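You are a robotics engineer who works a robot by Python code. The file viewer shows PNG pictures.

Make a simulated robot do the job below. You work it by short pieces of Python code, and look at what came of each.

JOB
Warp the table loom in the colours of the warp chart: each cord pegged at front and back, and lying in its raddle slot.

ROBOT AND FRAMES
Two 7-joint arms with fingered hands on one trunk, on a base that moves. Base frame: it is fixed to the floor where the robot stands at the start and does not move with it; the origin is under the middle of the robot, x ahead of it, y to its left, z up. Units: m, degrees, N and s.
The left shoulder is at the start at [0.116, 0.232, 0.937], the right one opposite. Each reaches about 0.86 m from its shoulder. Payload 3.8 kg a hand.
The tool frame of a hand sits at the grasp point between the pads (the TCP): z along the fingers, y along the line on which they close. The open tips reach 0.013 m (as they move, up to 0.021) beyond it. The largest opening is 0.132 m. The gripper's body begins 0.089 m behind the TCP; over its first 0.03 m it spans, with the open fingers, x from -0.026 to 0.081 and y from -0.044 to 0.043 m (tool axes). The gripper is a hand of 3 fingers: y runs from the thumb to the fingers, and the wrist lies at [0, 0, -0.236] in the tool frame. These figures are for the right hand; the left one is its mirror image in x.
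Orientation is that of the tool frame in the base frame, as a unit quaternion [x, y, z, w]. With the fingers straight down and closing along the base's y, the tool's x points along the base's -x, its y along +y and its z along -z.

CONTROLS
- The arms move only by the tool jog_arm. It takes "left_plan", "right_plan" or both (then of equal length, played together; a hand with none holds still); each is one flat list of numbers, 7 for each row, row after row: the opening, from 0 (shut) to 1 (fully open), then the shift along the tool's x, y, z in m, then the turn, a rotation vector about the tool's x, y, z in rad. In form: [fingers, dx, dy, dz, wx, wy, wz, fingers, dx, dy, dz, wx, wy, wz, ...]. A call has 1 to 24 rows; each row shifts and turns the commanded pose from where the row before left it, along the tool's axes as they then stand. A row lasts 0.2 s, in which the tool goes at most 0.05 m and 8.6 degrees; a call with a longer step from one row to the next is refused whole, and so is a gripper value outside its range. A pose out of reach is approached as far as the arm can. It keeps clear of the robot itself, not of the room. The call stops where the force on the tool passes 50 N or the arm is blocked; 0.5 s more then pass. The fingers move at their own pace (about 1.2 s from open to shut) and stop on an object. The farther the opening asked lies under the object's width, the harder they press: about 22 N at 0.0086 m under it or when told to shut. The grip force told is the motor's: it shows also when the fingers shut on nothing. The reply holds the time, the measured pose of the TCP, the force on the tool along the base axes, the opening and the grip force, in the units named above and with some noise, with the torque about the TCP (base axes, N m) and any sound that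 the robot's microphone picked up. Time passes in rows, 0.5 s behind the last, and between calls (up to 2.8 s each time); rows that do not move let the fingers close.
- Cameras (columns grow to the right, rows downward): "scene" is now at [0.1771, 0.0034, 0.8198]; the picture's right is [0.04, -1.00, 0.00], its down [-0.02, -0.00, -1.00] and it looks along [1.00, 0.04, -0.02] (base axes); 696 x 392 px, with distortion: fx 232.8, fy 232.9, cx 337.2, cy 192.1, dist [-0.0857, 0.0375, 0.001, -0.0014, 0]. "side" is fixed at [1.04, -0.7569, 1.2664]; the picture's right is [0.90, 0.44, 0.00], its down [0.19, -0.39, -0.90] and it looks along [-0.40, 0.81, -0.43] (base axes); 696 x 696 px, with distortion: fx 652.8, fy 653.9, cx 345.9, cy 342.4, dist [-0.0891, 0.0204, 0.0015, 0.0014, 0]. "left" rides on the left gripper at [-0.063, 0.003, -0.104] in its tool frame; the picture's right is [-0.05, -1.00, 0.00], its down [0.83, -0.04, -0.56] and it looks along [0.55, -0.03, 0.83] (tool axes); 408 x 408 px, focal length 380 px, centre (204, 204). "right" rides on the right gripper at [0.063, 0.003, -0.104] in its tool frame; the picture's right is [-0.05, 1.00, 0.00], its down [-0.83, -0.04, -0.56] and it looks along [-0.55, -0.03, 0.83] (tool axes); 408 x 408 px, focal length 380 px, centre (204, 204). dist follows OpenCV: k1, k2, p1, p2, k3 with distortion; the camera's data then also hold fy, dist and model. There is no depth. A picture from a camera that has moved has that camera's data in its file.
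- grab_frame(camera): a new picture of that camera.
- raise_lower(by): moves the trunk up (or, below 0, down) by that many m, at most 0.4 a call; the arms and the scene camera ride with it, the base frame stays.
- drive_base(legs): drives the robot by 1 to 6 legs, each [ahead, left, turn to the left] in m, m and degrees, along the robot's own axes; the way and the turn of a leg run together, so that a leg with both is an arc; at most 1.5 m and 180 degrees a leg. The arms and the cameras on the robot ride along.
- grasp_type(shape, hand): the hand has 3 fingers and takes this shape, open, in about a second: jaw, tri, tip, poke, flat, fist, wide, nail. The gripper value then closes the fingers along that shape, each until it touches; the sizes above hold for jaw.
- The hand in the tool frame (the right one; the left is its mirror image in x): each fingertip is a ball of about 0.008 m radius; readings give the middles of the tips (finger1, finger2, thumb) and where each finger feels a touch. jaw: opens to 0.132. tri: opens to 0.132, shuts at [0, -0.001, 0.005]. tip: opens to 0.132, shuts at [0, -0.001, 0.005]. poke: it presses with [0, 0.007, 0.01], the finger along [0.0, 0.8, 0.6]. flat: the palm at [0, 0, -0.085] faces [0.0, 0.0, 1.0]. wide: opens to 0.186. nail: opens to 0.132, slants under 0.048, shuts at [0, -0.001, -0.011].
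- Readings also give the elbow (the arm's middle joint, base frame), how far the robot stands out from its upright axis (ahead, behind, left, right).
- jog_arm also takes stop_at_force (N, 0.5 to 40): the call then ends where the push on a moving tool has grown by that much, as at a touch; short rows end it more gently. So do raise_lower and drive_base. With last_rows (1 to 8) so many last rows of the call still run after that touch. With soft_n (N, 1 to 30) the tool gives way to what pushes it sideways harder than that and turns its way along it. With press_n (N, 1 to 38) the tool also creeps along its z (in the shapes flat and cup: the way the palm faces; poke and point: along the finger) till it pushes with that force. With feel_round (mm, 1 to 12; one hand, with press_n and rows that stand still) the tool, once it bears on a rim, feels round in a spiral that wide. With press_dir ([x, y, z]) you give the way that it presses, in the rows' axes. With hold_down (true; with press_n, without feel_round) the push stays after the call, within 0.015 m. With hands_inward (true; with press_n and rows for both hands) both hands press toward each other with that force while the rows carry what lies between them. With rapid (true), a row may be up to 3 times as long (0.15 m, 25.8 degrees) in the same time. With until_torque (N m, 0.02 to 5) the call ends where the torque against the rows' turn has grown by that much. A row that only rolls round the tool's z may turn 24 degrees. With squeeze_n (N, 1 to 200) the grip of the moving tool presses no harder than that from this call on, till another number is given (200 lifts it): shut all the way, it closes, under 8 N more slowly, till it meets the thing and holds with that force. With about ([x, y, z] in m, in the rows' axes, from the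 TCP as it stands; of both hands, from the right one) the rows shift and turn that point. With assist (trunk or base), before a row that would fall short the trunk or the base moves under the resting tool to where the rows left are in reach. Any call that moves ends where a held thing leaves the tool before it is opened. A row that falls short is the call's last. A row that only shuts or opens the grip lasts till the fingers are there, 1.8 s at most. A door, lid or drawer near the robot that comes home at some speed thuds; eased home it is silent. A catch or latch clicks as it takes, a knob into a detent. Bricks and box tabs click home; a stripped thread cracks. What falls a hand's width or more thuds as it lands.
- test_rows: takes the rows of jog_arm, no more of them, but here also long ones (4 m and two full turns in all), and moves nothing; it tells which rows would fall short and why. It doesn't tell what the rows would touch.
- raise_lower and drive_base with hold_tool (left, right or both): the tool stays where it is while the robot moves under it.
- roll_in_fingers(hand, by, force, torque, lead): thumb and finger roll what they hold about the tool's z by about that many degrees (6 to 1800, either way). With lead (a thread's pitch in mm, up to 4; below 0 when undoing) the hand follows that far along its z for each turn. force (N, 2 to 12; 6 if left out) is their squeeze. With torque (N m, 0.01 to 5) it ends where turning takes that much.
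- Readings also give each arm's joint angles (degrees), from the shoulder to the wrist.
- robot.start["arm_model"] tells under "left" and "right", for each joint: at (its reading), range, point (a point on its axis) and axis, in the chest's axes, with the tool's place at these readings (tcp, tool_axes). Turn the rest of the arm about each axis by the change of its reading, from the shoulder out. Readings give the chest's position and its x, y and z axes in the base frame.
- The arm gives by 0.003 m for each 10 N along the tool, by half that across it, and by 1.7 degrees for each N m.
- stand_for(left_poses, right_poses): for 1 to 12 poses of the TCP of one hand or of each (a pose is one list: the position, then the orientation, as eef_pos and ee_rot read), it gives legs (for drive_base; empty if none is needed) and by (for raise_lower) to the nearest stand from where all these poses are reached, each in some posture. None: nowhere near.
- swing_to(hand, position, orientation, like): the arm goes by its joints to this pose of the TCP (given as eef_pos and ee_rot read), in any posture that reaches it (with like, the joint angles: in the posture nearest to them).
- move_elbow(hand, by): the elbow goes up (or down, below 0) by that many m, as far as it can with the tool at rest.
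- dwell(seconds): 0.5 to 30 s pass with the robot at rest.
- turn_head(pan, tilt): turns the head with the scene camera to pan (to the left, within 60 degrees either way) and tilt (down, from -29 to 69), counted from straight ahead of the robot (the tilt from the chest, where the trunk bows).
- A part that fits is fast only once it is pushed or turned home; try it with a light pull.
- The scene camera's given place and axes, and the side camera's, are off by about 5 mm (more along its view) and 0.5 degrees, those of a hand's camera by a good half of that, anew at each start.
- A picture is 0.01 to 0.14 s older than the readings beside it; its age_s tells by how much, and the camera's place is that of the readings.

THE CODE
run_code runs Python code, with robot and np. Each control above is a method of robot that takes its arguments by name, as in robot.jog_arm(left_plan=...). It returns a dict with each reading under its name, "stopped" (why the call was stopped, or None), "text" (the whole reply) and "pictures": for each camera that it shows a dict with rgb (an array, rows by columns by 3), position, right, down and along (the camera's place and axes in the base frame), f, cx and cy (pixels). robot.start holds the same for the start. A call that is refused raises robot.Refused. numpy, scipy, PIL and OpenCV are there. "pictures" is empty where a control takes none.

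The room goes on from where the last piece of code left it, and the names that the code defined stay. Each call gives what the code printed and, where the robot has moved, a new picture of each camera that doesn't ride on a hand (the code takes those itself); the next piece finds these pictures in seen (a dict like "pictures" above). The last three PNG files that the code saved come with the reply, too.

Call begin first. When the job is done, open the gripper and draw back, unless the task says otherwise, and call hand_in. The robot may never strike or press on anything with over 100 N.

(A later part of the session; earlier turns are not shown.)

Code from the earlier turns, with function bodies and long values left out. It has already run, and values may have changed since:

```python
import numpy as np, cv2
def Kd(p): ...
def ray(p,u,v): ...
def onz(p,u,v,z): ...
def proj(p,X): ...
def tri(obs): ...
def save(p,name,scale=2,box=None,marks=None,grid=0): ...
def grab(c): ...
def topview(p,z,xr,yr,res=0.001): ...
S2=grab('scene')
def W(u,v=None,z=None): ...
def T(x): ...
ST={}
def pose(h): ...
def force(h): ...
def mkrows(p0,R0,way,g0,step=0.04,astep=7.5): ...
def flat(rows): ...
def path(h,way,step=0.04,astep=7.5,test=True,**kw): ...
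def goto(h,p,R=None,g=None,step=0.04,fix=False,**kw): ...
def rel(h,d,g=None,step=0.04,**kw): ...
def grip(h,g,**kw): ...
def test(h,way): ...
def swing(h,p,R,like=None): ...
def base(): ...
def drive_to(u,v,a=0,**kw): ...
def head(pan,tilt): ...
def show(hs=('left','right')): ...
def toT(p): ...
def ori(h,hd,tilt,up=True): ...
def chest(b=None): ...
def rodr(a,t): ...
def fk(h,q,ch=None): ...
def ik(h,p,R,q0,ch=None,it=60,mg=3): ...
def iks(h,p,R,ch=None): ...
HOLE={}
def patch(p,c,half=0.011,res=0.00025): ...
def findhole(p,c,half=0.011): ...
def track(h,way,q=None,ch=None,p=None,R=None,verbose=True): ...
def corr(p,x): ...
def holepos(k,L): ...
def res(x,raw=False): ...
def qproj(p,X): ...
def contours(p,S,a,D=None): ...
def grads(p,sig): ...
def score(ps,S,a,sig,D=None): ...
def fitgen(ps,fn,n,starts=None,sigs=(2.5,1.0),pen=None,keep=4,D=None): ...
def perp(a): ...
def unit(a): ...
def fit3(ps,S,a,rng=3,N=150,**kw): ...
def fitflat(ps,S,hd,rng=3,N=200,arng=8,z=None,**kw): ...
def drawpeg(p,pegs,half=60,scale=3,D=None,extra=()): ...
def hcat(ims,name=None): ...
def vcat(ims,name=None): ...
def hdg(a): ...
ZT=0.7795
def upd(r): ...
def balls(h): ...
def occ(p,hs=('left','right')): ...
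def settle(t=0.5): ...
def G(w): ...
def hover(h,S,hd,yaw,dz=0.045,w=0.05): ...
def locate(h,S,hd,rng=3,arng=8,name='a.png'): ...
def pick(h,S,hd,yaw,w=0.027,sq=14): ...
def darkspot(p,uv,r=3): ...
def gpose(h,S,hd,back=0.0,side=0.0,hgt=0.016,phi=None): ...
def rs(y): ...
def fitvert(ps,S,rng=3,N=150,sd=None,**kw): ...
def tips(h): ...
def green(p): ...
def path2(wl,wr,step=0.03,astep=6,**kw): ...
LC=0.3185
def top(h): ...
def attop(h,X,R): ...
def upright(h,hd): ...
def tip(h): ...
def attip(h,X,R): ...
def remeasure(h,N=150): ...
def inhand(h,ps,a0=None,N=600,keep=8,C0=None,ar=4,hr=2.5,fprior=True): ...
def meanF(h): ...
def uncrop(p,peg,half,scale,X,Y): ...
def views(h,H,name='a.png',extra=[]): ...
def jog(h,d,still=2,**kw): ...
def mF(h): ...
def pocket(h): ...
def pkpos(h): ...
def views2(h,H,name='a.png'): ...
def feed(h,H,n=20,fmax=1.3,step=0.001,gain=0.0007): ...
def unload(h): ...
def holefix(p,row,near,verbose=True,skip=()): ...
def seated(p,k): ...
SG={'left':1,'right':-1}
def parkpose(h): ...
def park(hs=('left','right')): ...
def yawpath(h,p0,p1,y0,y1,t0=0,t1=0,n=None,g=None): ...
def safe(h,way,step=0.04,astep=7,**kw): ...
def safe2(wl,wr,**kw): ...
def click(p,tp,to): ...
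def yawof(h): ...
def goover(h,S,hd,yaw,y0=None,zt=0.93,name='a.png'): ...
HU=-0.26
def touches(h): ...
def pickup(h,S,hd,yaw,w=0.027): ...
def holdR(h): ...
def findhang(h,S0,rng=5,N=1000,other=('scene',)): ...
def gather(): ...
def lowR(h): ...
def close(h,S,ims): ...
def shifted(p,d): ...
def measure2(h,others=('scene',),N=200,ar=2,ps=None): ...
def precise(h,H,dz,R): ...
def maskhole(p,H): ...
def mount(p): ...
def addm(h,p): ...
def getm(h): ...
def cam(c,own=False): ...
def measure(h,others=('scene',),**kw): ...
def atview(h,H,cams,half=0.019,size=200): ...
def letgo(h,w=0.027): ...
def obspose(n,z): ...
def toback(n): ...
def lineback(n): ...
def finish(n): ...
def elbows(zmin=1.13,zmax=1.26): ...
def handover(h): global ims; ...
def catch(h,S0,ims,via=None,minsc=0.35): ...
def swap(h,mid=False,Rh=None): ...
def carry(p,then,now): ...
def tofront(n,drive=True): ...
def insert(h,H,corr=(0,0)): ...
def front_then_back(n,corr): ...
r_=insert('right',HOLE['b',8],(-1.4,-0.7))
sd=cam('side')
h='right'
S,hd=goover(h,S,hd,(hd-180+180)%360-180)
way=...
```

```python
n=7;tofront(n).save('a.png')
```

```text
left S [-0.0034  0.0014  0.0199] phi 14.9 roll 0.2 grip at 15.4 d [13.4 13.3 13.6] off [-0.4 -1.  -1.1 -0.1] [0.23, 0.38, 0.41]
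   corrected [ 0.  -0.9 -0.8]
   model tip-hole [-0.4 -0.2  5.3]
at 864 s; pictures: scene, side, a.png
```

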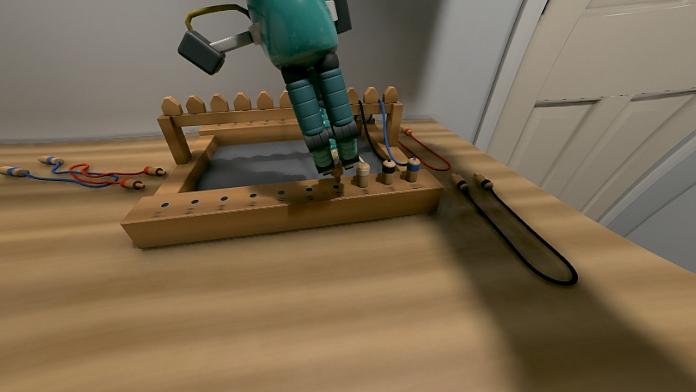

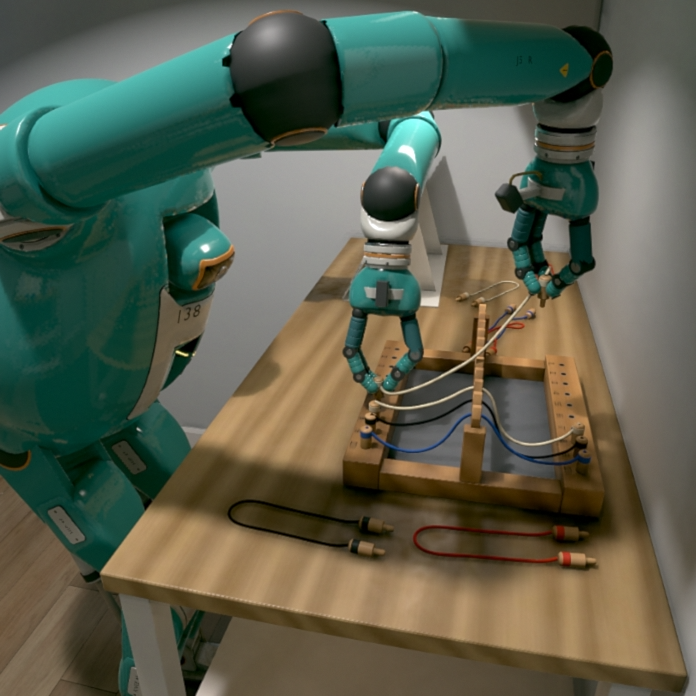

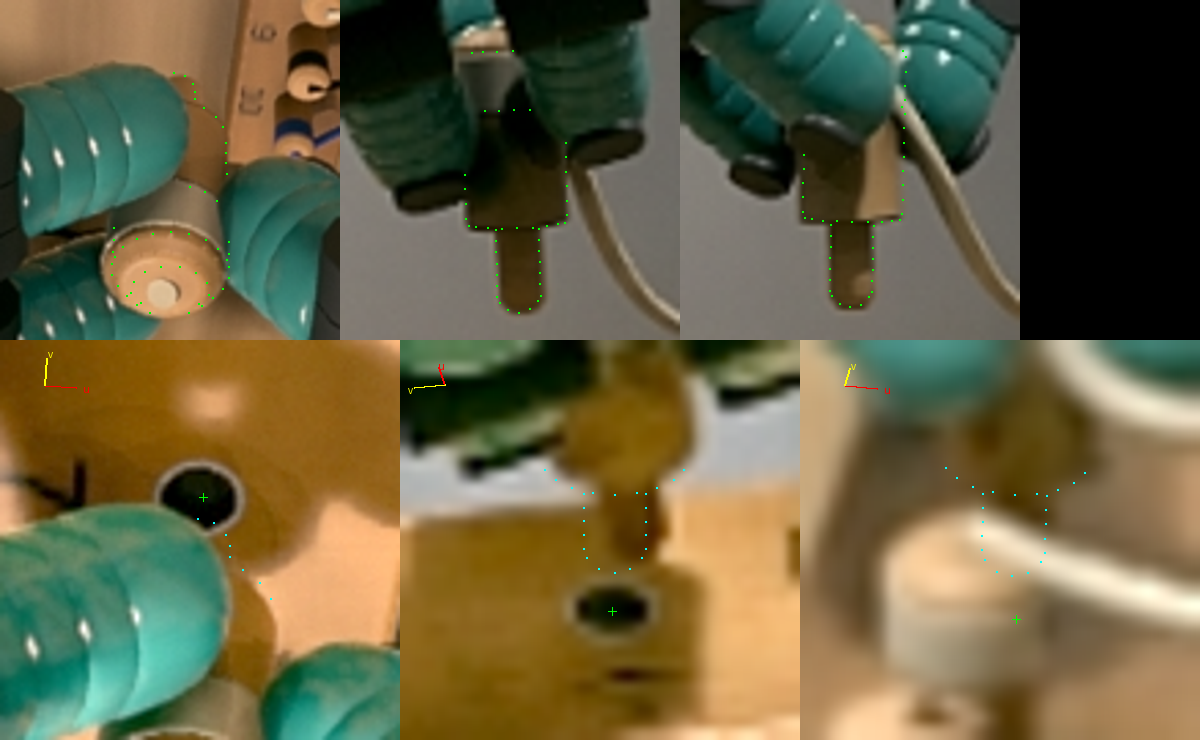

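```python
show();tips('left');tips('right')
def elbows(zmin=1.15,zmax=1.26):
    for h in SG:
        e=T(ST[h+'_elbow']);lo=zmin if h=='right' or e[1]<0.25 else 1.19
        if e[2]<lo: upd(robot.move_elbow(hand=h,by=float(lo+0.03-e[2])))
        elif e[2]>zmax: upd(robot.move_elbow(hand=h,by=float(zmax-0.03-e[2])))
def tofront(n,drive=True):
    Hf=HOLE['f',n];vh=Hf[1];Rl=upright('left',-88);Rr=upright('right',45)
    if drive: elbows();drive_to(-0.54,min(vh+0.06,0.14),0)
    b=base();X=[-0.17,min(b[1]+0.01,vh+0.06),1.04]
    safe2([attop('left',X,upright('left',-150))],[attop('right',[0.04,vh-0.05,1.04],Rr)],step=0.025);elbows();head(0,0);settle()
    s1=occ(cam('scene'),('left',));t1=pose('left')
    safe('left',[attop('left',X,Rl)]);elbows();settle()
    m=measure2('left',ps=[occ(cam('left',True),('left',)),occ(cam('scene'),('left',)),carry(s1,t1,pose('left'))]);Rl=upright('left',-88)
    safe2([attop('left',[-0.125,vh+0.02,0.96],Rl)],[attop('right',[0.055,vh-0.02,1.02],Rr)],step=0.025);elbows()
    safe2([attip('left',Hf+[0,0,0.03],Rl)],[attop('right',[0.055,vh-0.005,1.005],Rr)],step=0.025)
    head(np.degrees(np.arctan2(vh-b[1],0.3)),35);precise('left',Hf,0.006,Rl);show()
    return vcat([m,atview('left',Hf,('left','scene','side'))])
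jog('left',[0,0,0.04]);elbows();tofront(n,False).save('a.png')
```

```text
left p [-0.1232 -0.0399  0.8576] x [ 0.03 -0.97  0.25] z [ 0.01 -0.25 -0.97] w 0.0048 gf 6.0 F [ 0.6 -0.2 -0.4] q [108.4, 39.5, -84.3, 108.0, -91.4, 64.6, 93.8] elb [-0.15  0.31  1.14]
right p [ 0.0685 -0.0497  1.012 ] x [-0.71 -0.7  -0.11] z [ 0.03  0.13 -0.99] w 0.0046 gf 5.7 F [-0.1  0.7 -0.2] q [125.6, 44.0, -91.0, 65.4, 115.5, -82.7, -88.6] elb [-0.16 -0.28  1.24]
base [-0.541  0.015  0.   ] trunk [-0.419, 0.063] t 863.9
   tips [[-0.0117, 0.0074, 0.0046], [0.012, 0.0087, 0.0052], [0.0001, -0.0122, 0.0043]] w 0.0048 gf 6.0 ['left_touch: [[-0.0059, 0.0039, 0.0049], [0.0068, 0.0053, 0.0034], [-0.0007, -0.0051, 0.0039]]']
   tips [[0.0117, 0.0092, 0.0045], [-0.0125, 0.0088, 0.0045], [-0.0002, -0.0084, 0.0032]] w 0.0046 gf 5.7 ['right_touch: [[0.007, 0.0066, 0.0049], [-0.0063, 0.006, 0.004], [-0.0001, -0.0028, 0.0042]]']
left S [-0.0023  0.0007  0.0197] phi 10.7 roll -4.3 grip at 15.0 d [13.7 13.2 14.1] off [-2.1  0.4  0.3 -0.7] [0.23, 0.46, 0.38]
   corrected [-0.8  1.4  0.5]
left p [-0.1232 -0.0398  0.8571] x [ 0.05 -0.98  0.19] z [-0.07 -0.19 -0.98] w 0.0046 gf 6.1 F [ 0.9  0.1 -0.1] q [114.7, 37.3, -89.4, 102.6, -80.9, 64.2, 89.6] elb [-0.14  0.29  1.16]
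right p [ 0.0587 -0.0494  0.9965] x [-0.71 -0.69 -0.11] z [ 0.03  0.13 -0.99] w 0.0046 gf 5.6 F [-0.4 -0.3 -1. ] q [126.3, 45.6, -92.3, 70.0, 115.4, -80.9, -85.8] elb [-0.16 -0.29  1.23]
base [-0.541  0.015  0.   ] trunk [-0.414, 0.068] t 885.1
   model tip-hole [-1.3  0.2  5.2]
at 885 s; pictures: scene, side, a.png
```

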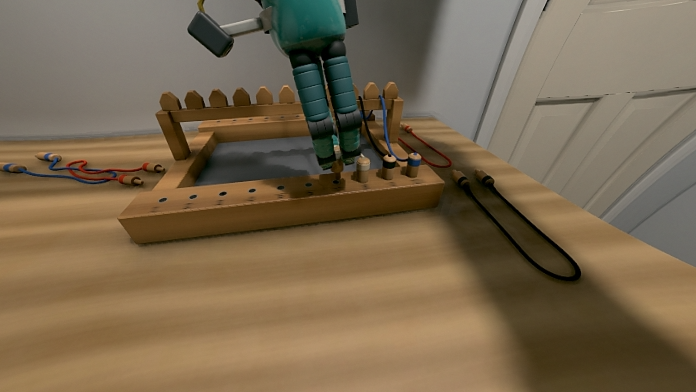

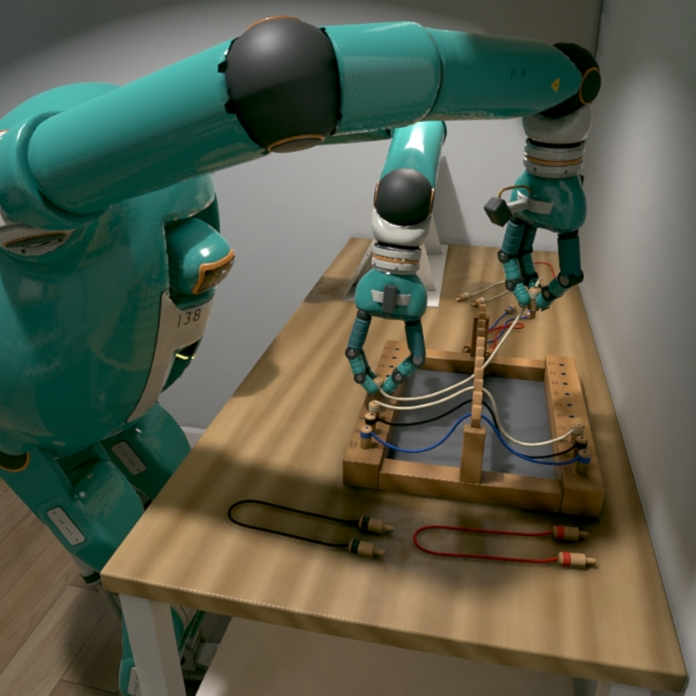

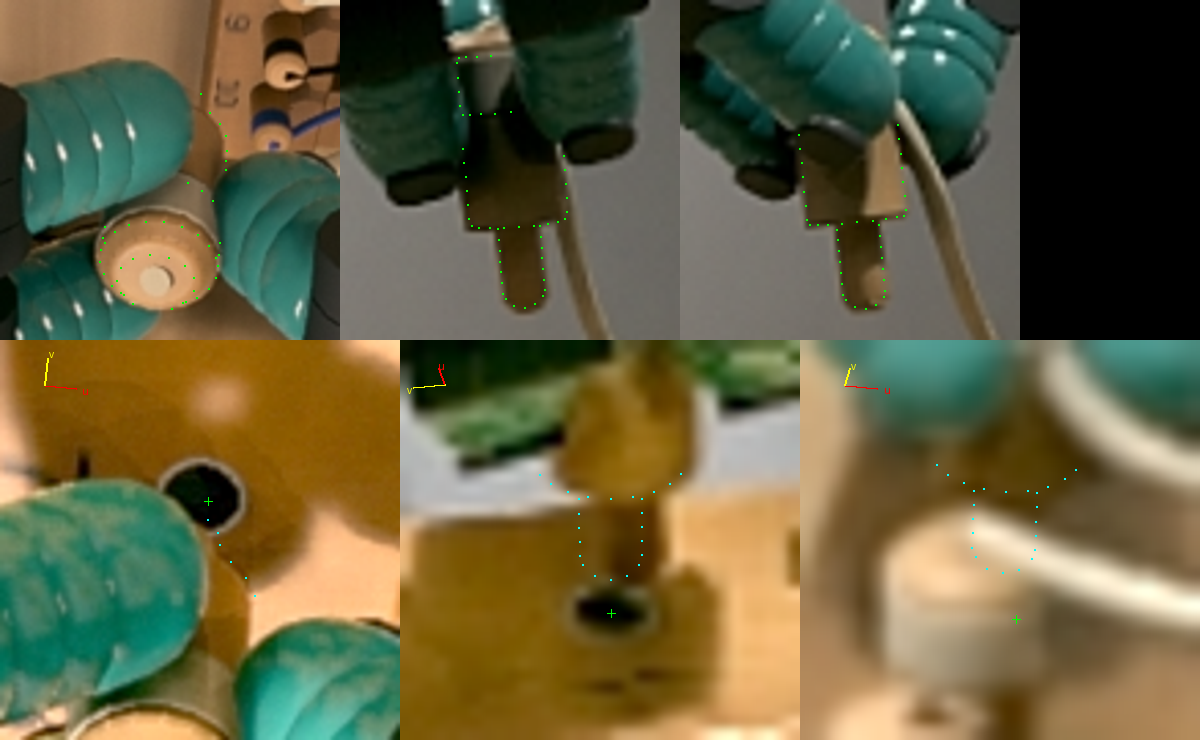

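```python
jog('left',[0.0004,0.0018,0],2);atview('left',HOLE['f',7],('left','scene','side')).save('b.png')
front_then_back(7,(0,0))
```

```text
model tip-hole [-0.   1.2  3.4]
   stage1 2.8:-0.1 0.0:0.1 1.0:-0.1 -0.4:-0.1 -1.9:0.7 -2.5:1.1 -3.4:1.5 -3.3:1.9 -6.7:1.8 lat [0.23 0.6 ] [0.  1.3]
   !! heard: snap
   stage2 -7.1:2.7 -7.4:4.3 -7.9:5.3 -8.3:6.2 -8.6:6.5 -9.1:7.9 -11.0:7.6 -11.3:7.7 -12.6:5.9 -13.6:7.6 -13.8:8.4 -14.1:10.6 lat [-1.07  0.85] [1.3 1. ] snap True lowest tip 0.0124
snap
   tips [[0.0117, 0.0092, 0.0045], [-0.0125, 0.0088, 0.0045], [-0.0002, -0.0084, 0.0032]] w 0.0046 gf 6.2 ['right_touch: [[0.0067, 0.0074, 0.0055], [-0.0061, 0.0053, 0.0045], [-0.0001, -0.0029, 0.0044]]']
right S [0.0015 0.0028 0.0178] phi 5.5 roll -5.1 grip at 13.0 d [12.6 13.5 12.5] off [0.9 1.1] [0.25, 0.26]
   corrected [1.5 0.9 0.7]
   model tip-hole [-1.7  0.1  6.6]
left p [0.0999 0.0498 0.8677] x [ 0.15 -0.86  0.49] z [ 0.09 -0.49 -0.87] w 0.0981 gf 0.0 F [0.1 0.1 0. ] q [103.6, 44.9, -80.6, 66.8, -67.2, 58.5, 46.9] elb [-0.15  0.35  1.12]
right p [ 0.1274 -0.0453  0.8564] x [-0.71 -0.7  -0.1 ] z [ 0.01  0.13 -0.99] w 0.0046 gf 6.2 F [-0.   0.2  0.4] q [112.2, 28.0, -92.1, 38.3, 111.8, -76.5, -103.5] elb [-0.14 -0.21  1.13]
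base [-0.541  0.015  0.   ] trunk [-0.414, 0.068] t 929.9
at 930 s; pictures: scene, side, b.png, a.png
```

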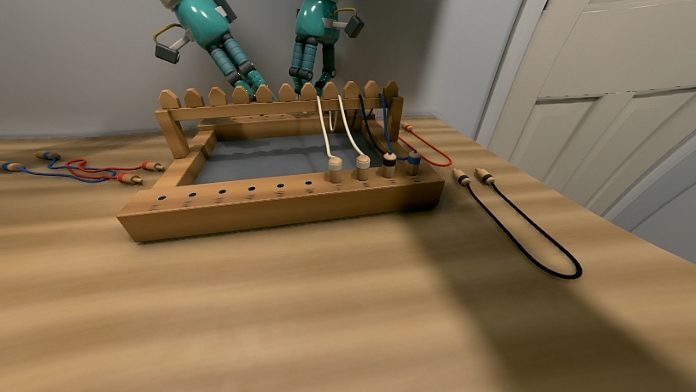

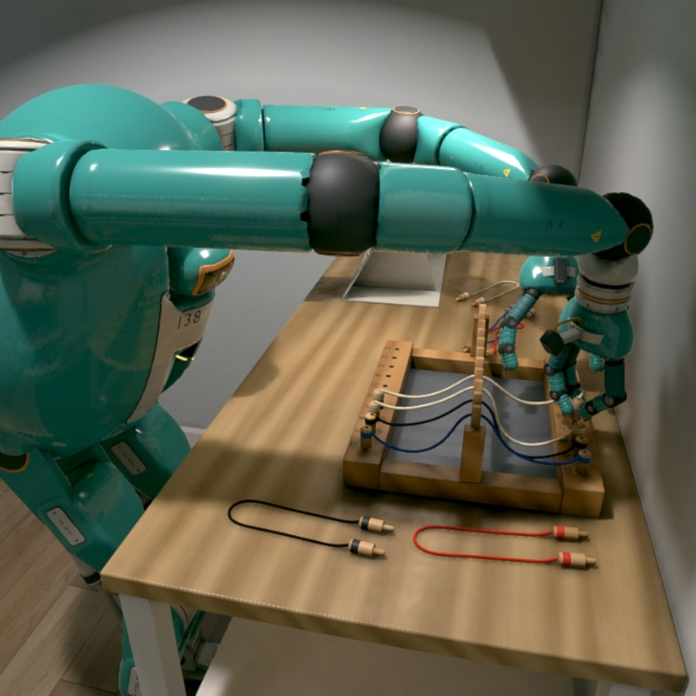

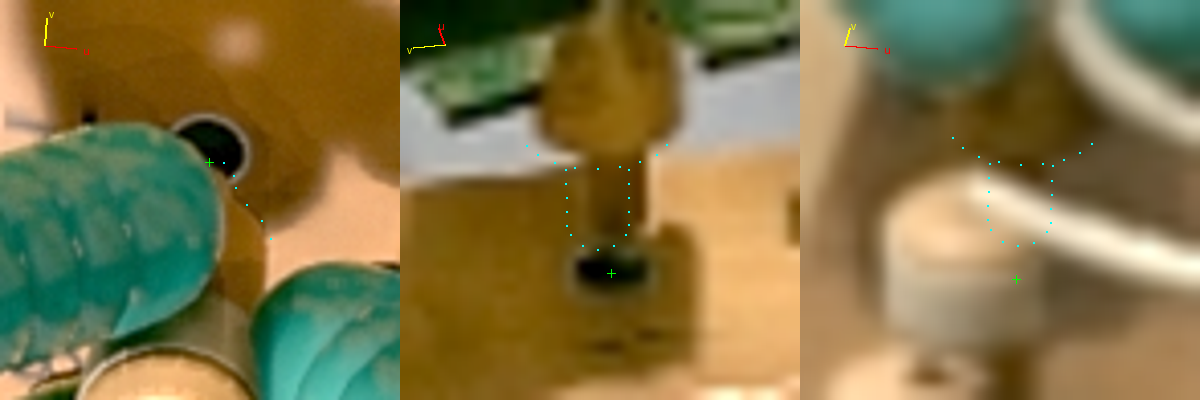

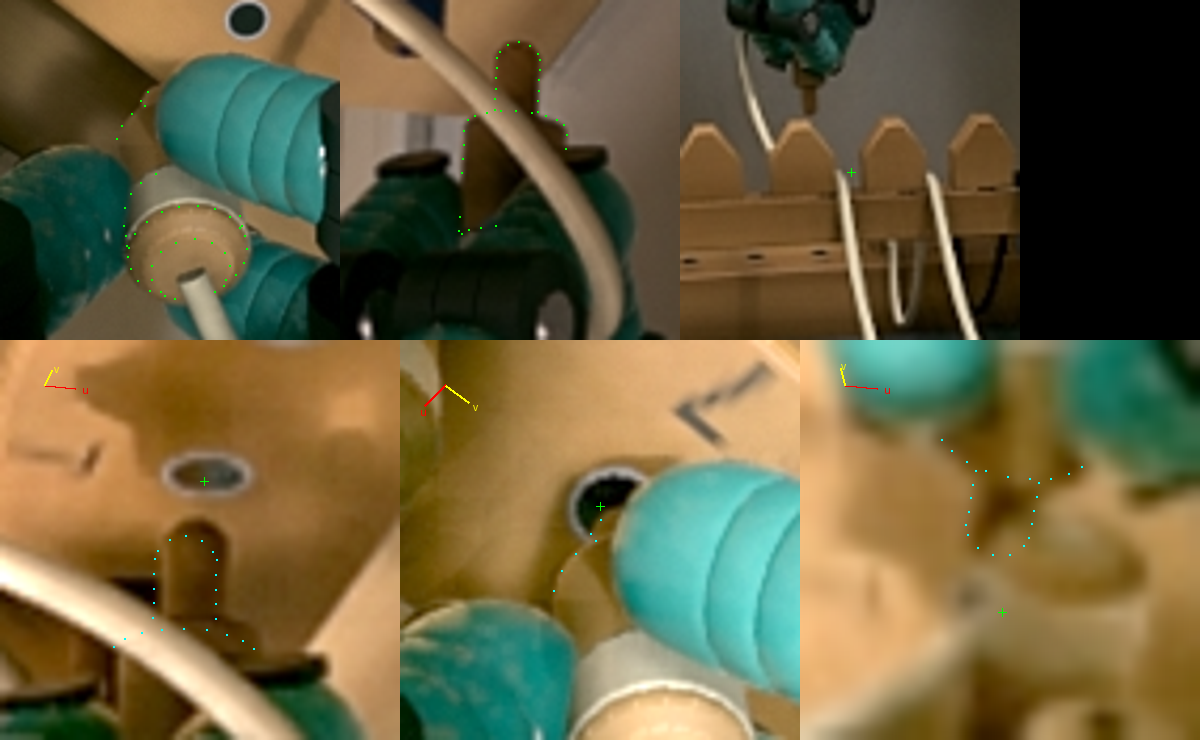

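```python
r_=insert('right',HOLE['b',7],(1.2,0.6));print(r_)
if r_=='snap':
    im=finish(7);drive_to(-0.68,0.1,0);head(20,20);elbows();show()
    s=cam('scene');sd=cam('side')
    vcat([im,hcat([save(s,None,2,(0,100,400,330),grid=20),save(sd,None,4,(380,120,460,235),grid=20)])],'a.png')
else: atview('right',HOLE['b',7],('left','right','side')).save('a.png')
```

```text
stage1 1.3:-0.1 1.4:-0.0 0.3:0.1 -1.2:0.2 -1.5:0.3 -1.5:1.0 -3.2:1.2 -4.4:2.5 lat [-0.01 -0.28] [-0.2  0.6]
   !! heard: snap
   stage2 -4.6:2.3 -4.9:1.8 -5.8:3.0 -6.1:3.4 -7.9:4.5 -8.4:5.0 -8.8:5.5 -8.3:5.9 -9.2:6.0 -11.4:5.6 -12.3:5.6 -12.7:6.9 -12.9:7.6 -13.5:8.9 -13.8:10.1 lat [-0.59  0.11] [-1.1 -0.8] snap True lowest tip 0.0119
snap
   holes [[0.0, 1.0], [-0.0, 1.4], [-0.1, 1.7]]
   seated ('b', 7) height 0.0 score 0.36
left p [-0.2487  0.2927  1.0031] x [ 0.25 -0.91  0.34] z [ 0.08 -0.33 -0.94] w 0.0502 gf 0.0 F [-0.4 -0.1  1. ] q [113.8, 90.7, -77.4, 123.4, -65.4, 70.0, 72.0] elb [-0.45  0.61  1.22]
right p [-0.2481 -0.0891  0.9997] x [-0.24 -0.91 -0.34] z [ 0.09  0.33 -0.94] w 0.0491 gf 0.0 F [-0.8  0.1  0. ] q [120.2, 91.4, -85.7, 123.9, 115.1, -67.3, -109.3] elb [-0.45 -0.4   1.23]
base [-0.673  0.102  0.2  ] trunk [-0.416, 0.066] t 974.0
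at 974 s; pictures: scene, side, a.png
```

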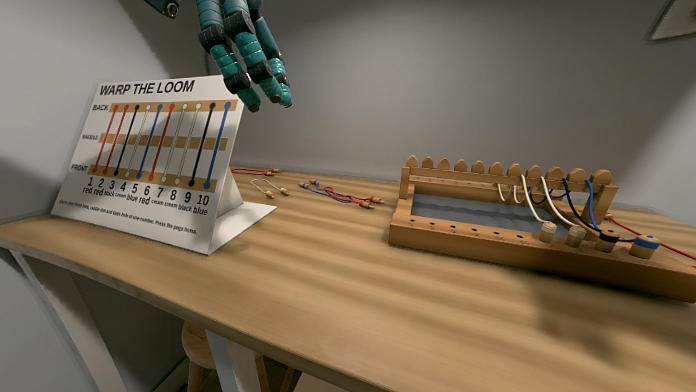

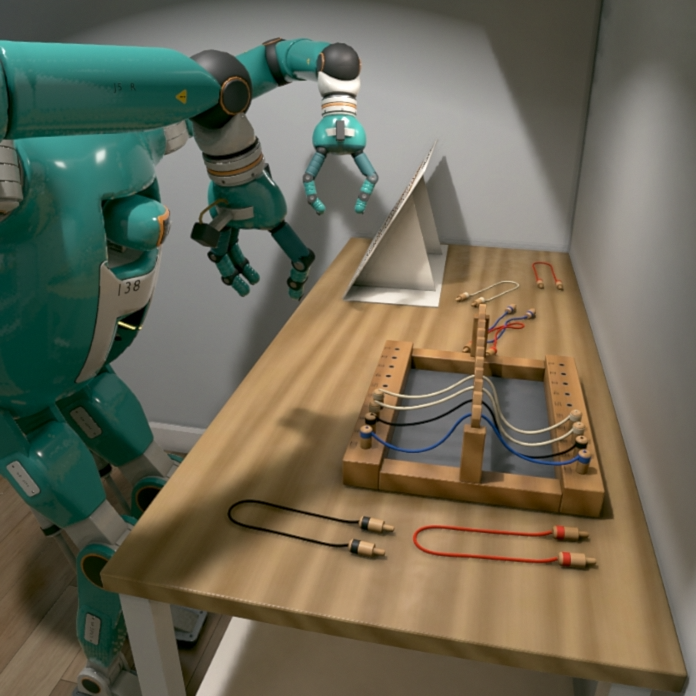

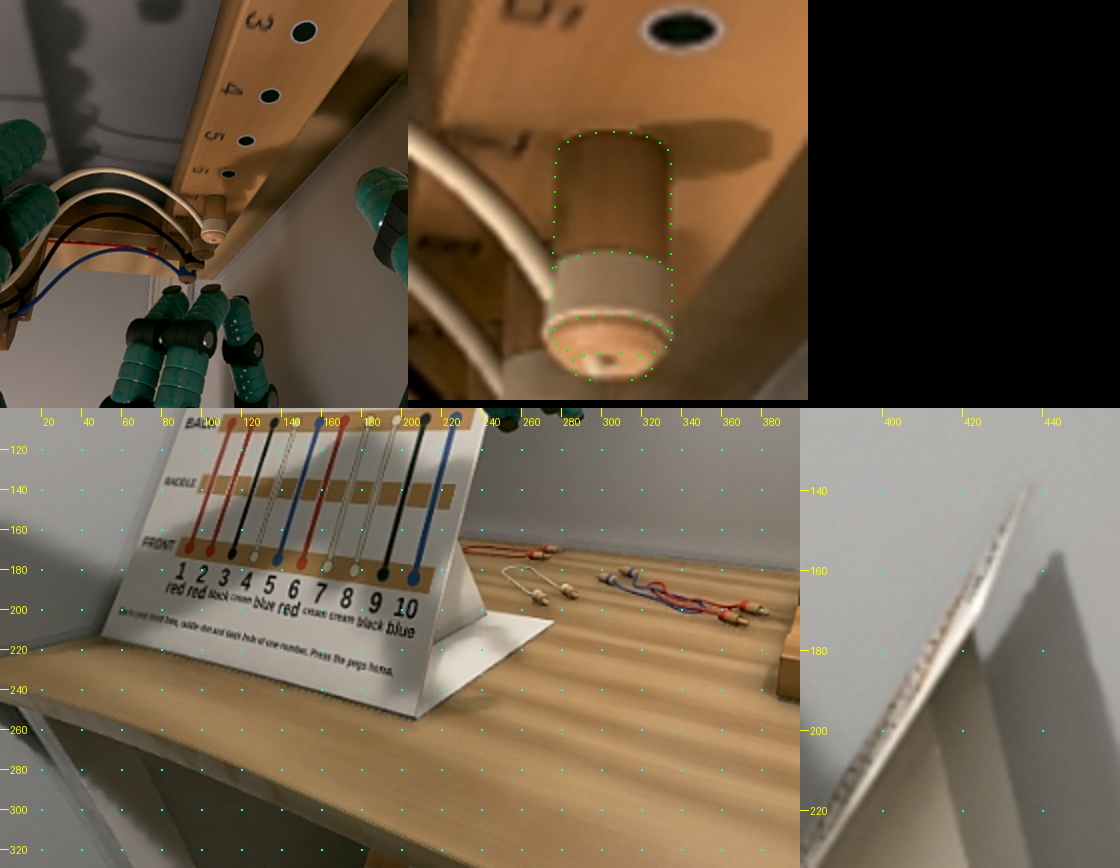

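```python
print('chart near top',tri([(toT(S2),363,134.5),(sd,424,172)]),'far top',tri([(s,97,78),(sd,436,140)]),'far bottom',onz(s,51,213,ZT))
drive_to(-0.58,0.06,0)
safe('left',[([-0.05,0.25,0.98],ori('left',-30,0,False),G(0.11)),([0.0,0.30,0.93],ori('left',0,0,False))]);elbows();settle();show('left')
T1=cam('left')
safe('left',[([0.02,0.31,0.87],ori('left',0,0,False))]);settle();T2=cam('left');show('left')
hcat([save(T1,None,1.6,grid=40),save(T2,None,1.6,grid=40)],'a.png')
```

```text
chart near top (array([-0.122 ,  0.4177,  1.0462]), [0.0041, 0.0041]) far top (array([-0.1366,  0.8255,  1.0483]), [0.0065, 0.0065]) far bottom [-0.2745  0.861   0.7795]
left p [0.0003 0.3015 0.9296] x [ 1.  0. -0.] z [-0.  0. -1.] w 0.1107 gf 0.1 F [ 0.2  0.5 -0.9] q [114.9, 64.1, -90.9, 81.3, -75.1, 82.3, 130.2] elb [-0.25  0.47  1.2 ]
base [-0.579  0.059  0.3  ] trunk [-0.416, 0.066] t 979.1
left p [0.0208 0.3102 0.8702] x [ 1.  0. -0.] z [-0.  0. -1.] w 0.1107 gf 0.0 F [ 0.1 -0.7 -0.7] q [109.1, 60.1, -91.8, 75.1, -77.4, 77.2, 126.6] elb [-0.23  0.46  1.17]
base [-0.579  0.059  0.3  ] trunk [-0.416, 0.066] t 980.4
at 980 s; pictures: scene, side, a.png
```

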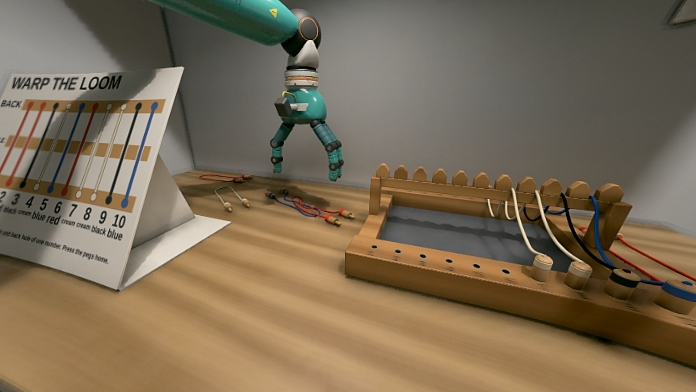

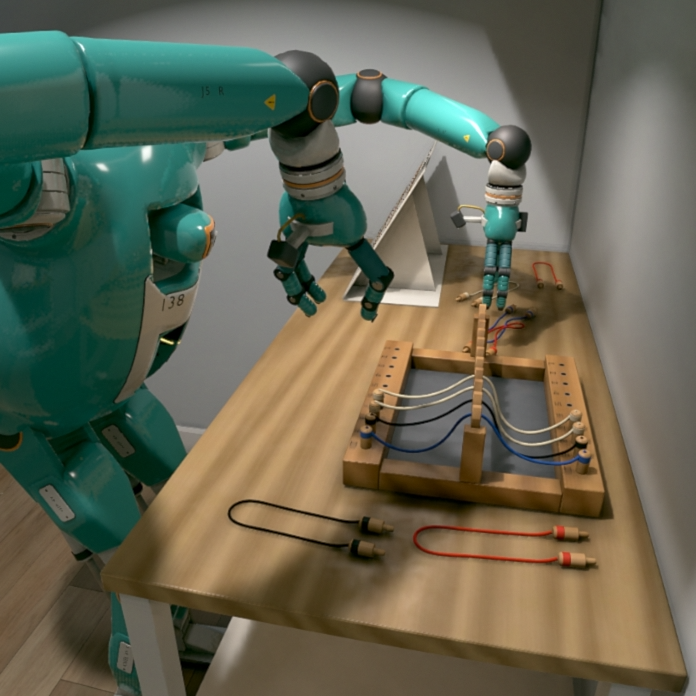

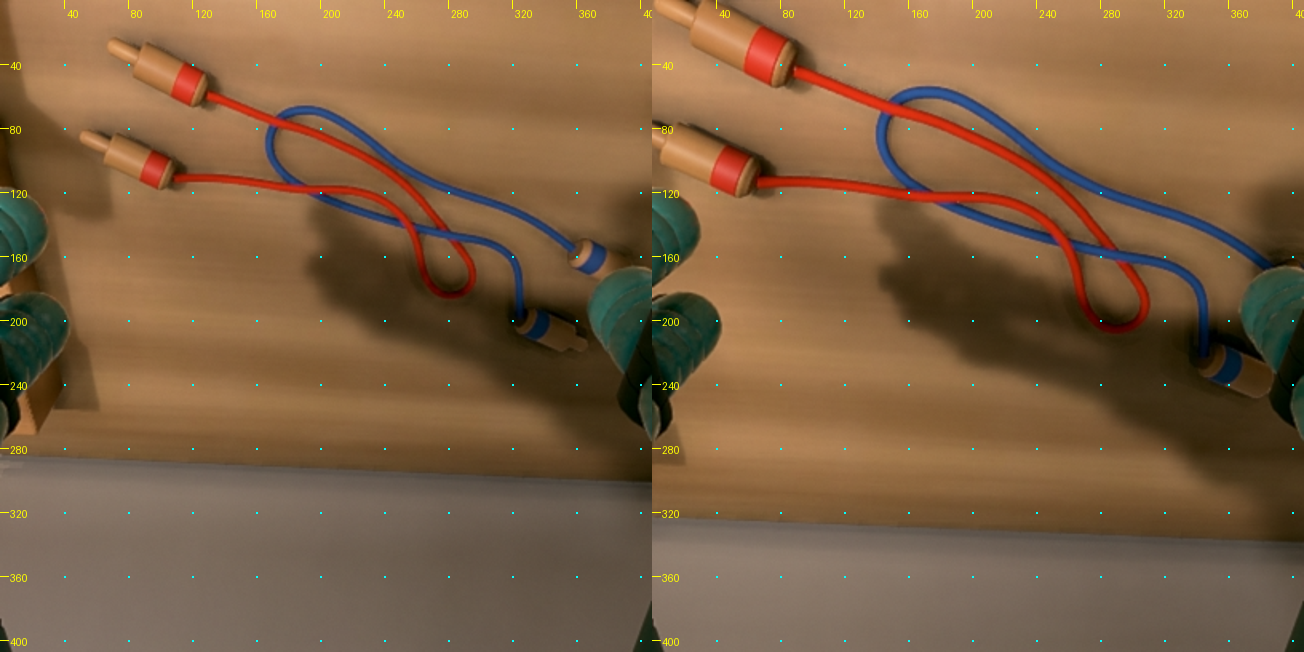

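```python
S,hd=click(T1,(50,83.5),(108,110));R1_=click(T1,(68,26),(129,59))
print('crossing',onz(T2,290,160,ZT+0.003),'blue tops',onz(T1,358,156,ZT+0.007),onz(T1,324,199,ZT+0.007))
z=save(T2,None,3,(120,40,380,250))
safe('left',[([0.02,0.30,0.93],ori('left',-50,0,False),G(0.05))])
S,hd=goover('left',S,hd,hd,zt=0.92);show('left');z.save('b.png')
```

```text
clicked S [0.0168 0.2146 0.7863] hd -113.7 len 0.0388
clicked S [-0.0174  0.2307  0.7863] hd -115.7 len 0.0388
crossing [0.0512 0.3595 0.7825] blue tops [0.052  0.4141 0.7865] [0.0894 0.3982 0.7865]
peg [0.0177 0.2147 0.7863] -114.9 score 0.6 shift [ 1.1  0.  -0.4]
left p [0.0227 0.2268 0.8376] x [-0.4  -0.92 -0.  ] z [ 0.  0. -1.] w 0.0505 gf 0.0 F [-0.5  0.2  0.4] q [105.2, 49.0, -86.8, 72.2, -83.4, 77.4, 21.5] elb [-0.2   0.41  1.14]
base [-0.579  0.059  0.3  ] trunk [-0.416, 0.066] t 985.9
at 986 s; pictures: scene, side, a.png, b.png
```

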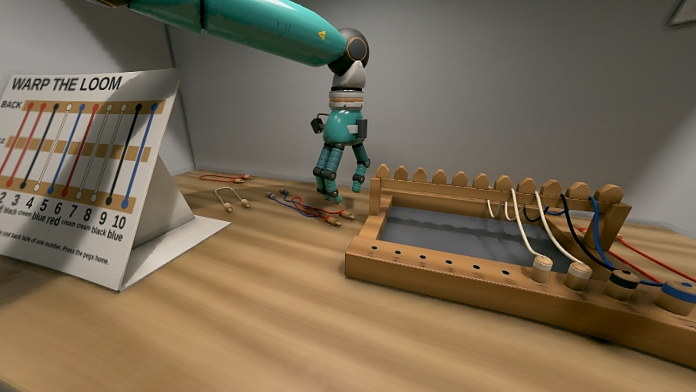

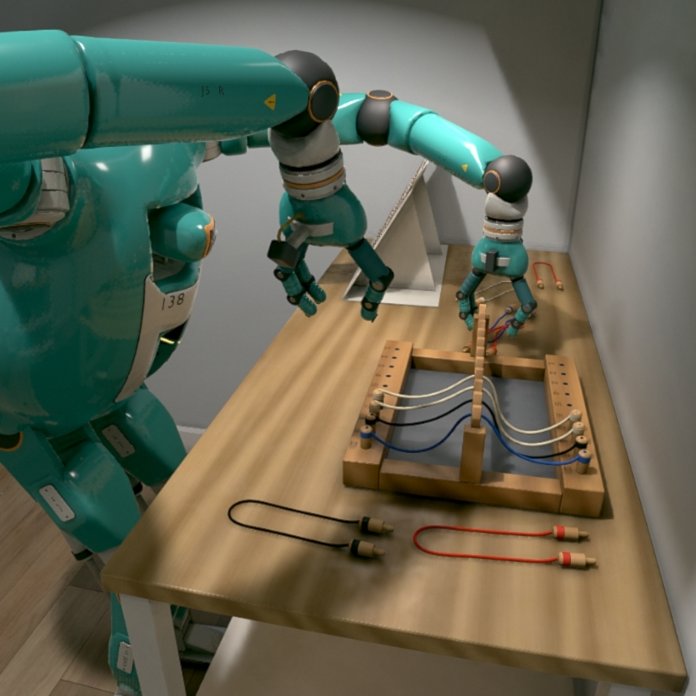

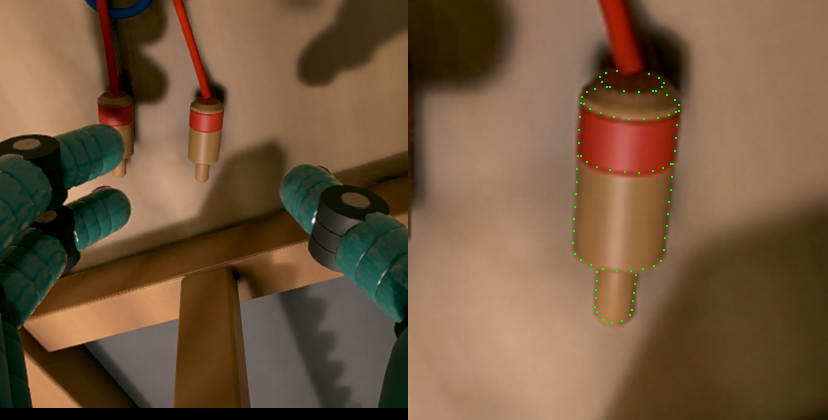

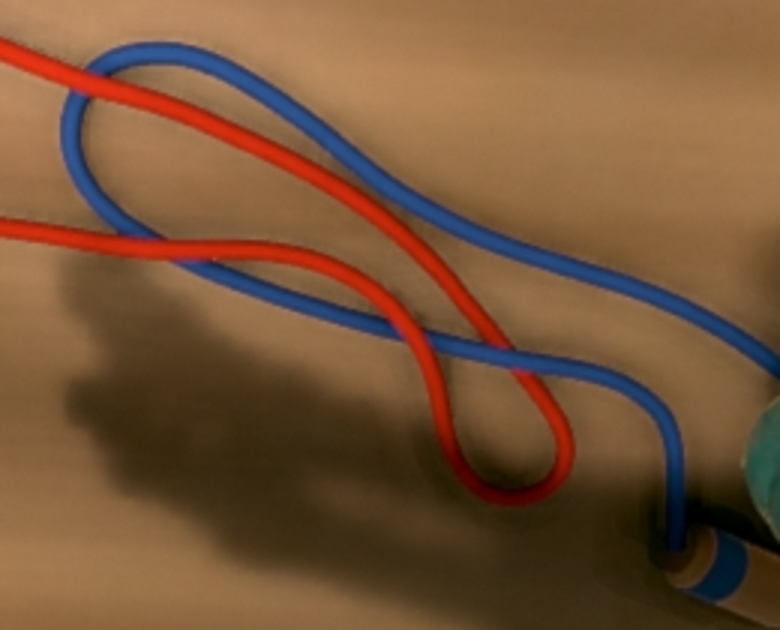

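```python
def chartgap(pts=None):
    if pts is None: pts=fk('left',ST['left_joint angles'])[2]
    A=np.array([-0.27,0.416,0.78]);e1=np.array([0.148,0,0.267]);e2=np.array([0,0.45,0]);best=9
    for a,b in ((pts[1],pts[3]),(pts[3],pts[5])):
        for t in np.linspace(0,1,15):
            x=a+(b-a)*t-A;s_=np.clip(x@e1/(e1@e1),0,1);r_=np.clip(x@e2/(e2@e2),0,1);best=min(best,np.linalg.norm(x-s_*e1-r_*e2))
    return round(best-0.05,3)
h='left';upd(robot.move_elbow(hand='left',by=0.05));print('gap',chartgap())
pickup(h,S,hd,hd);print('gap',chartgap())
way=[attop(h,[0.04,0.28,0.88],ori(h,-105,5,False)),attop(h,[0.075,0.35,0.93],ori(h,-90,10,False)),attop(h,[0.05,0.33,1.02],ori(h,-75,30,False))]
track(h,way);safe(h,way,step=0.012,astep=3);settle();print('gap',chartgap())
a=save(cam('scene'),None,3,(200,60,400,260))
way=[attop(h,[0.02,0.30,1.11],ori(h,-70,55,False)),attop(h,[0.0,0.29,1.18],ori(h,-70,65,False))]
track(h,way);safe(h,way,step=0.008,astep=3);settle(1);show(h)
hcat([a,save(cam('scene'),None,3,(200,60,400,260))],'a.png')
```

```text
gap 0.079
down [0.     0.0004 0.0015]
   tips [[-0.012, 0.0135, 0.0052], [0.0118, 0.0109, 0.005], [0.0002, -0.0128, 0.0025]] w 0.0109 gf 13.7 ['left_touch: [[-0.0097, 0.007, 0.0055], [0.0115, 0.005, 0.0061], [0.002, -0.0074, 0.0048]]']
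gap 0.069
   [112  55 -92  67 -71  78  18] 0.0 elb [-0.22  0.43  1.17] wr [0.04 0.29 1.12]
   [111  56 -88  49 -66  85  16] 0.0 elb [-0.22  0.44  1.17] wr [0.07 0.38 1.17]
   [112  71 -78  64 -54  80  33] 0.0 elb [-0.27  0.5   1.2 ] wr [0.02 0.44 1.24]
gap 0.132
   [111  86 -76  80 -33  64  33] 0.0 elb [-0.33  0.55  1.21] wr [-0.05  0.48  1.26]
   [108  90 -66  83 -27  63  35] 0.0 elb [-0.35  0.57  1.21] wr [-0.07  0.49  1.29]
left p [0.0015 0.2874 1.1927] x [ 0.15 -0.39  0.91] z [ 0.31 -0.85 -0.42] w 0.0107 gf 10.0 F [-0.2  0.3 -0.7] q [119.2, 90.7, -82.6, 83.7, -20.5, 59.8, 30.0] elb [-0.36  0.56  1.23]
base [-0.579  0.059  0.3  ] trunk [-0.415, 0.066] t 1006.5
at 1007 s; pictures: scene, side, a.png
```

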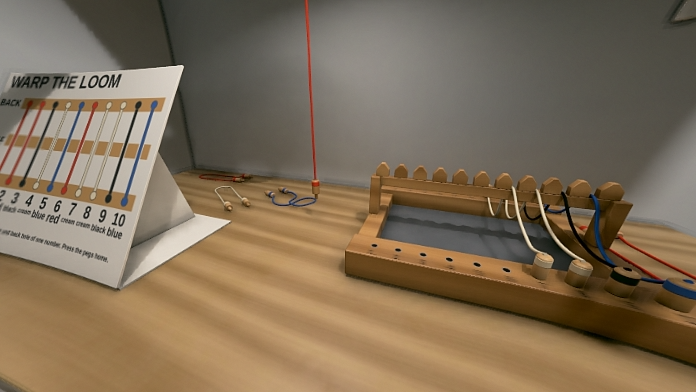

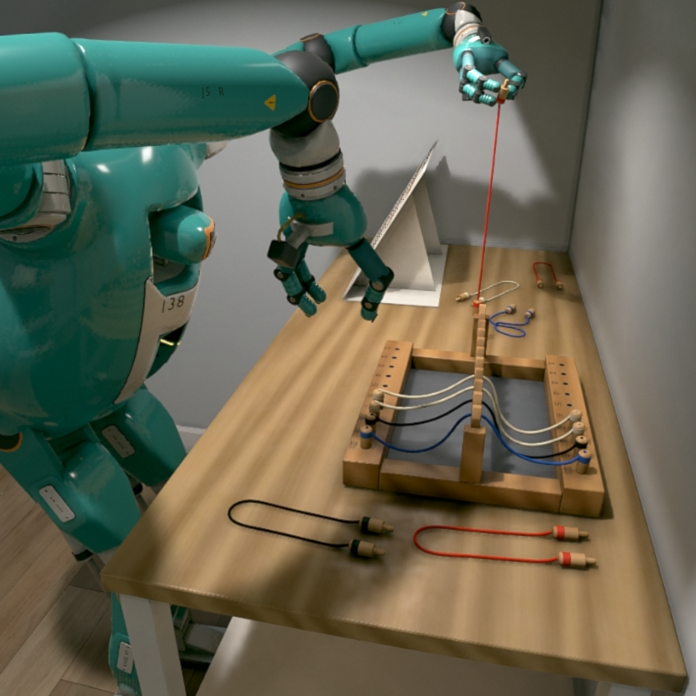

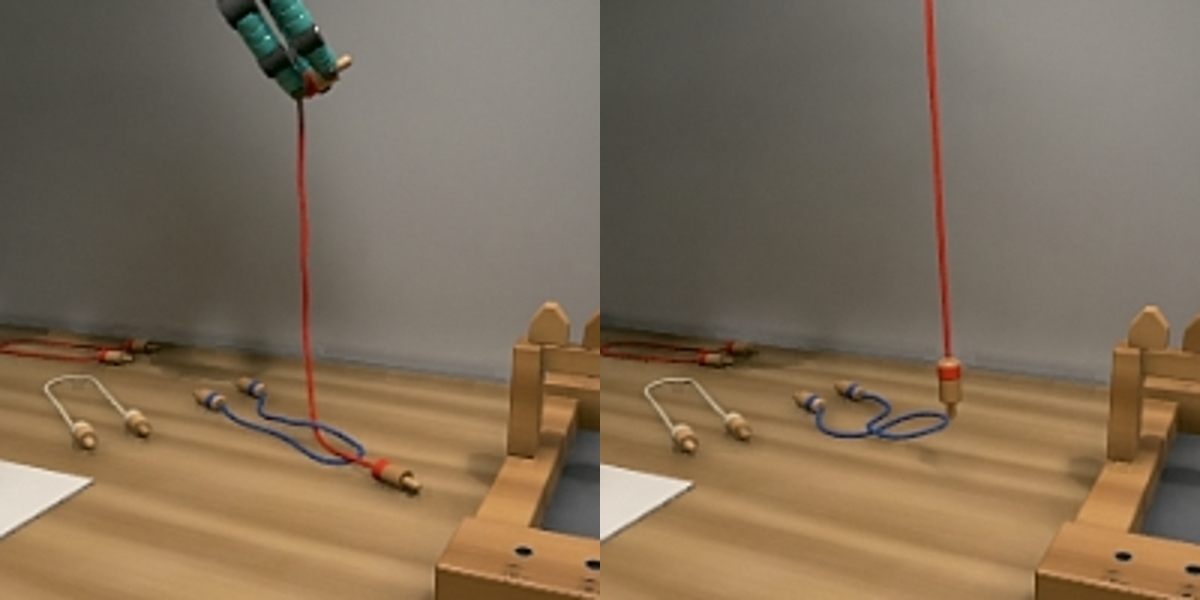

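```python
drive_to(-0.72,0.06,0)
safe(h,[attop(h,[-0.26,0.24,1.2],ori(h,-75,55,False)),attop(h,[HU,0.06,1.205],holdR(h))],step=0.02)
drive_to(-0.72,0.0,0);safe(h,[attop(h,[HU,0,1.205],holdR(h))]);settle(2)
head(0,15);ims=[];catch('right',top(h)-[0,0,LC+0.026],ims)
S0=swap(h);ims.append(save(cam('left'),None,0.74));catch(h,S0,ims)
gather();settle(2);head(0,0)
vcat([hcat(ims).resize((1400,200)),hcat([measure('left'),measure('right')])],'a.png')
```

```text
hang [-0.2604 -0.0012  0.8588] scores [0.6, 0.45] shift [-0.2 -1.8 -1.2]
   near [ 0.5 -0.5 -0. ] 0.6
   tips [[0.0115, 0.0098, 0.0052], [-0.0122, 0.0074, 0.0044], [-0.0005, -0.0113, 0.0039]] w 0.0036 gf 6.2 ['right_touch: [[0.0076, 0.0055, 0.0056], [-0.0052, 0.0053, 0.0039], [0.0006, -0.0046, 0.0038]]']
let go at [-0.2611  0.0171  0.9196] 0
hang [-0.2638  0.0213  0.8789] scores [0.5, 0.51] shift [ -2.7   6.2 -11.7]
hang [-0.2621  0.0231  0.8783] scores [0.51, 0.49] shift [ 1.6  1.8 -0.6]
   near [0.3 0.8 0.4] 0.49
   tips [[-0.0121, 0.0128, 0.0047], [0.0116, 0.007, 0.0051], [0.0005, -0.0102, 0.0036]] w 0.0043 gf 6.0 ['left_touch: [[-0.0069, 0.0092, 0.0063], [0.0051, 0.0064, 0.0023], [-0.001, -0.003, 0.0037]]']
   retry
   near [-0.3  0.6 -0.2] 0.5
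   tips [[-0.0121, 0.0133, 0.0053], [0.0124, 0.0095, 0.0055], [0.0004, -0.0093, 0.0034]] w 0.0057 gf 6.5 ['left_touch: [[-0.0069, 0.0084, 0.0065], [0.006, 0.0069, 0.0023], [-0.0006, -0.0022, 0.0017]]']
left S [-0.0052  0.0045  0.0171] phi 12.6 roll -0.5 grip at 12.2 d [12.7 13.8 14.2] off [ 0.5 -0.5] [0.43, 0.38]
right S [0.0031 0.0015 0.0177] phi 9.4 roll -3.4 grip at 12.9 d [12.8 13.8 13.7] off [-0.5 -1. ] [0.43, 0.35]
at 1064 s; pictures: scene, side, a.png
```

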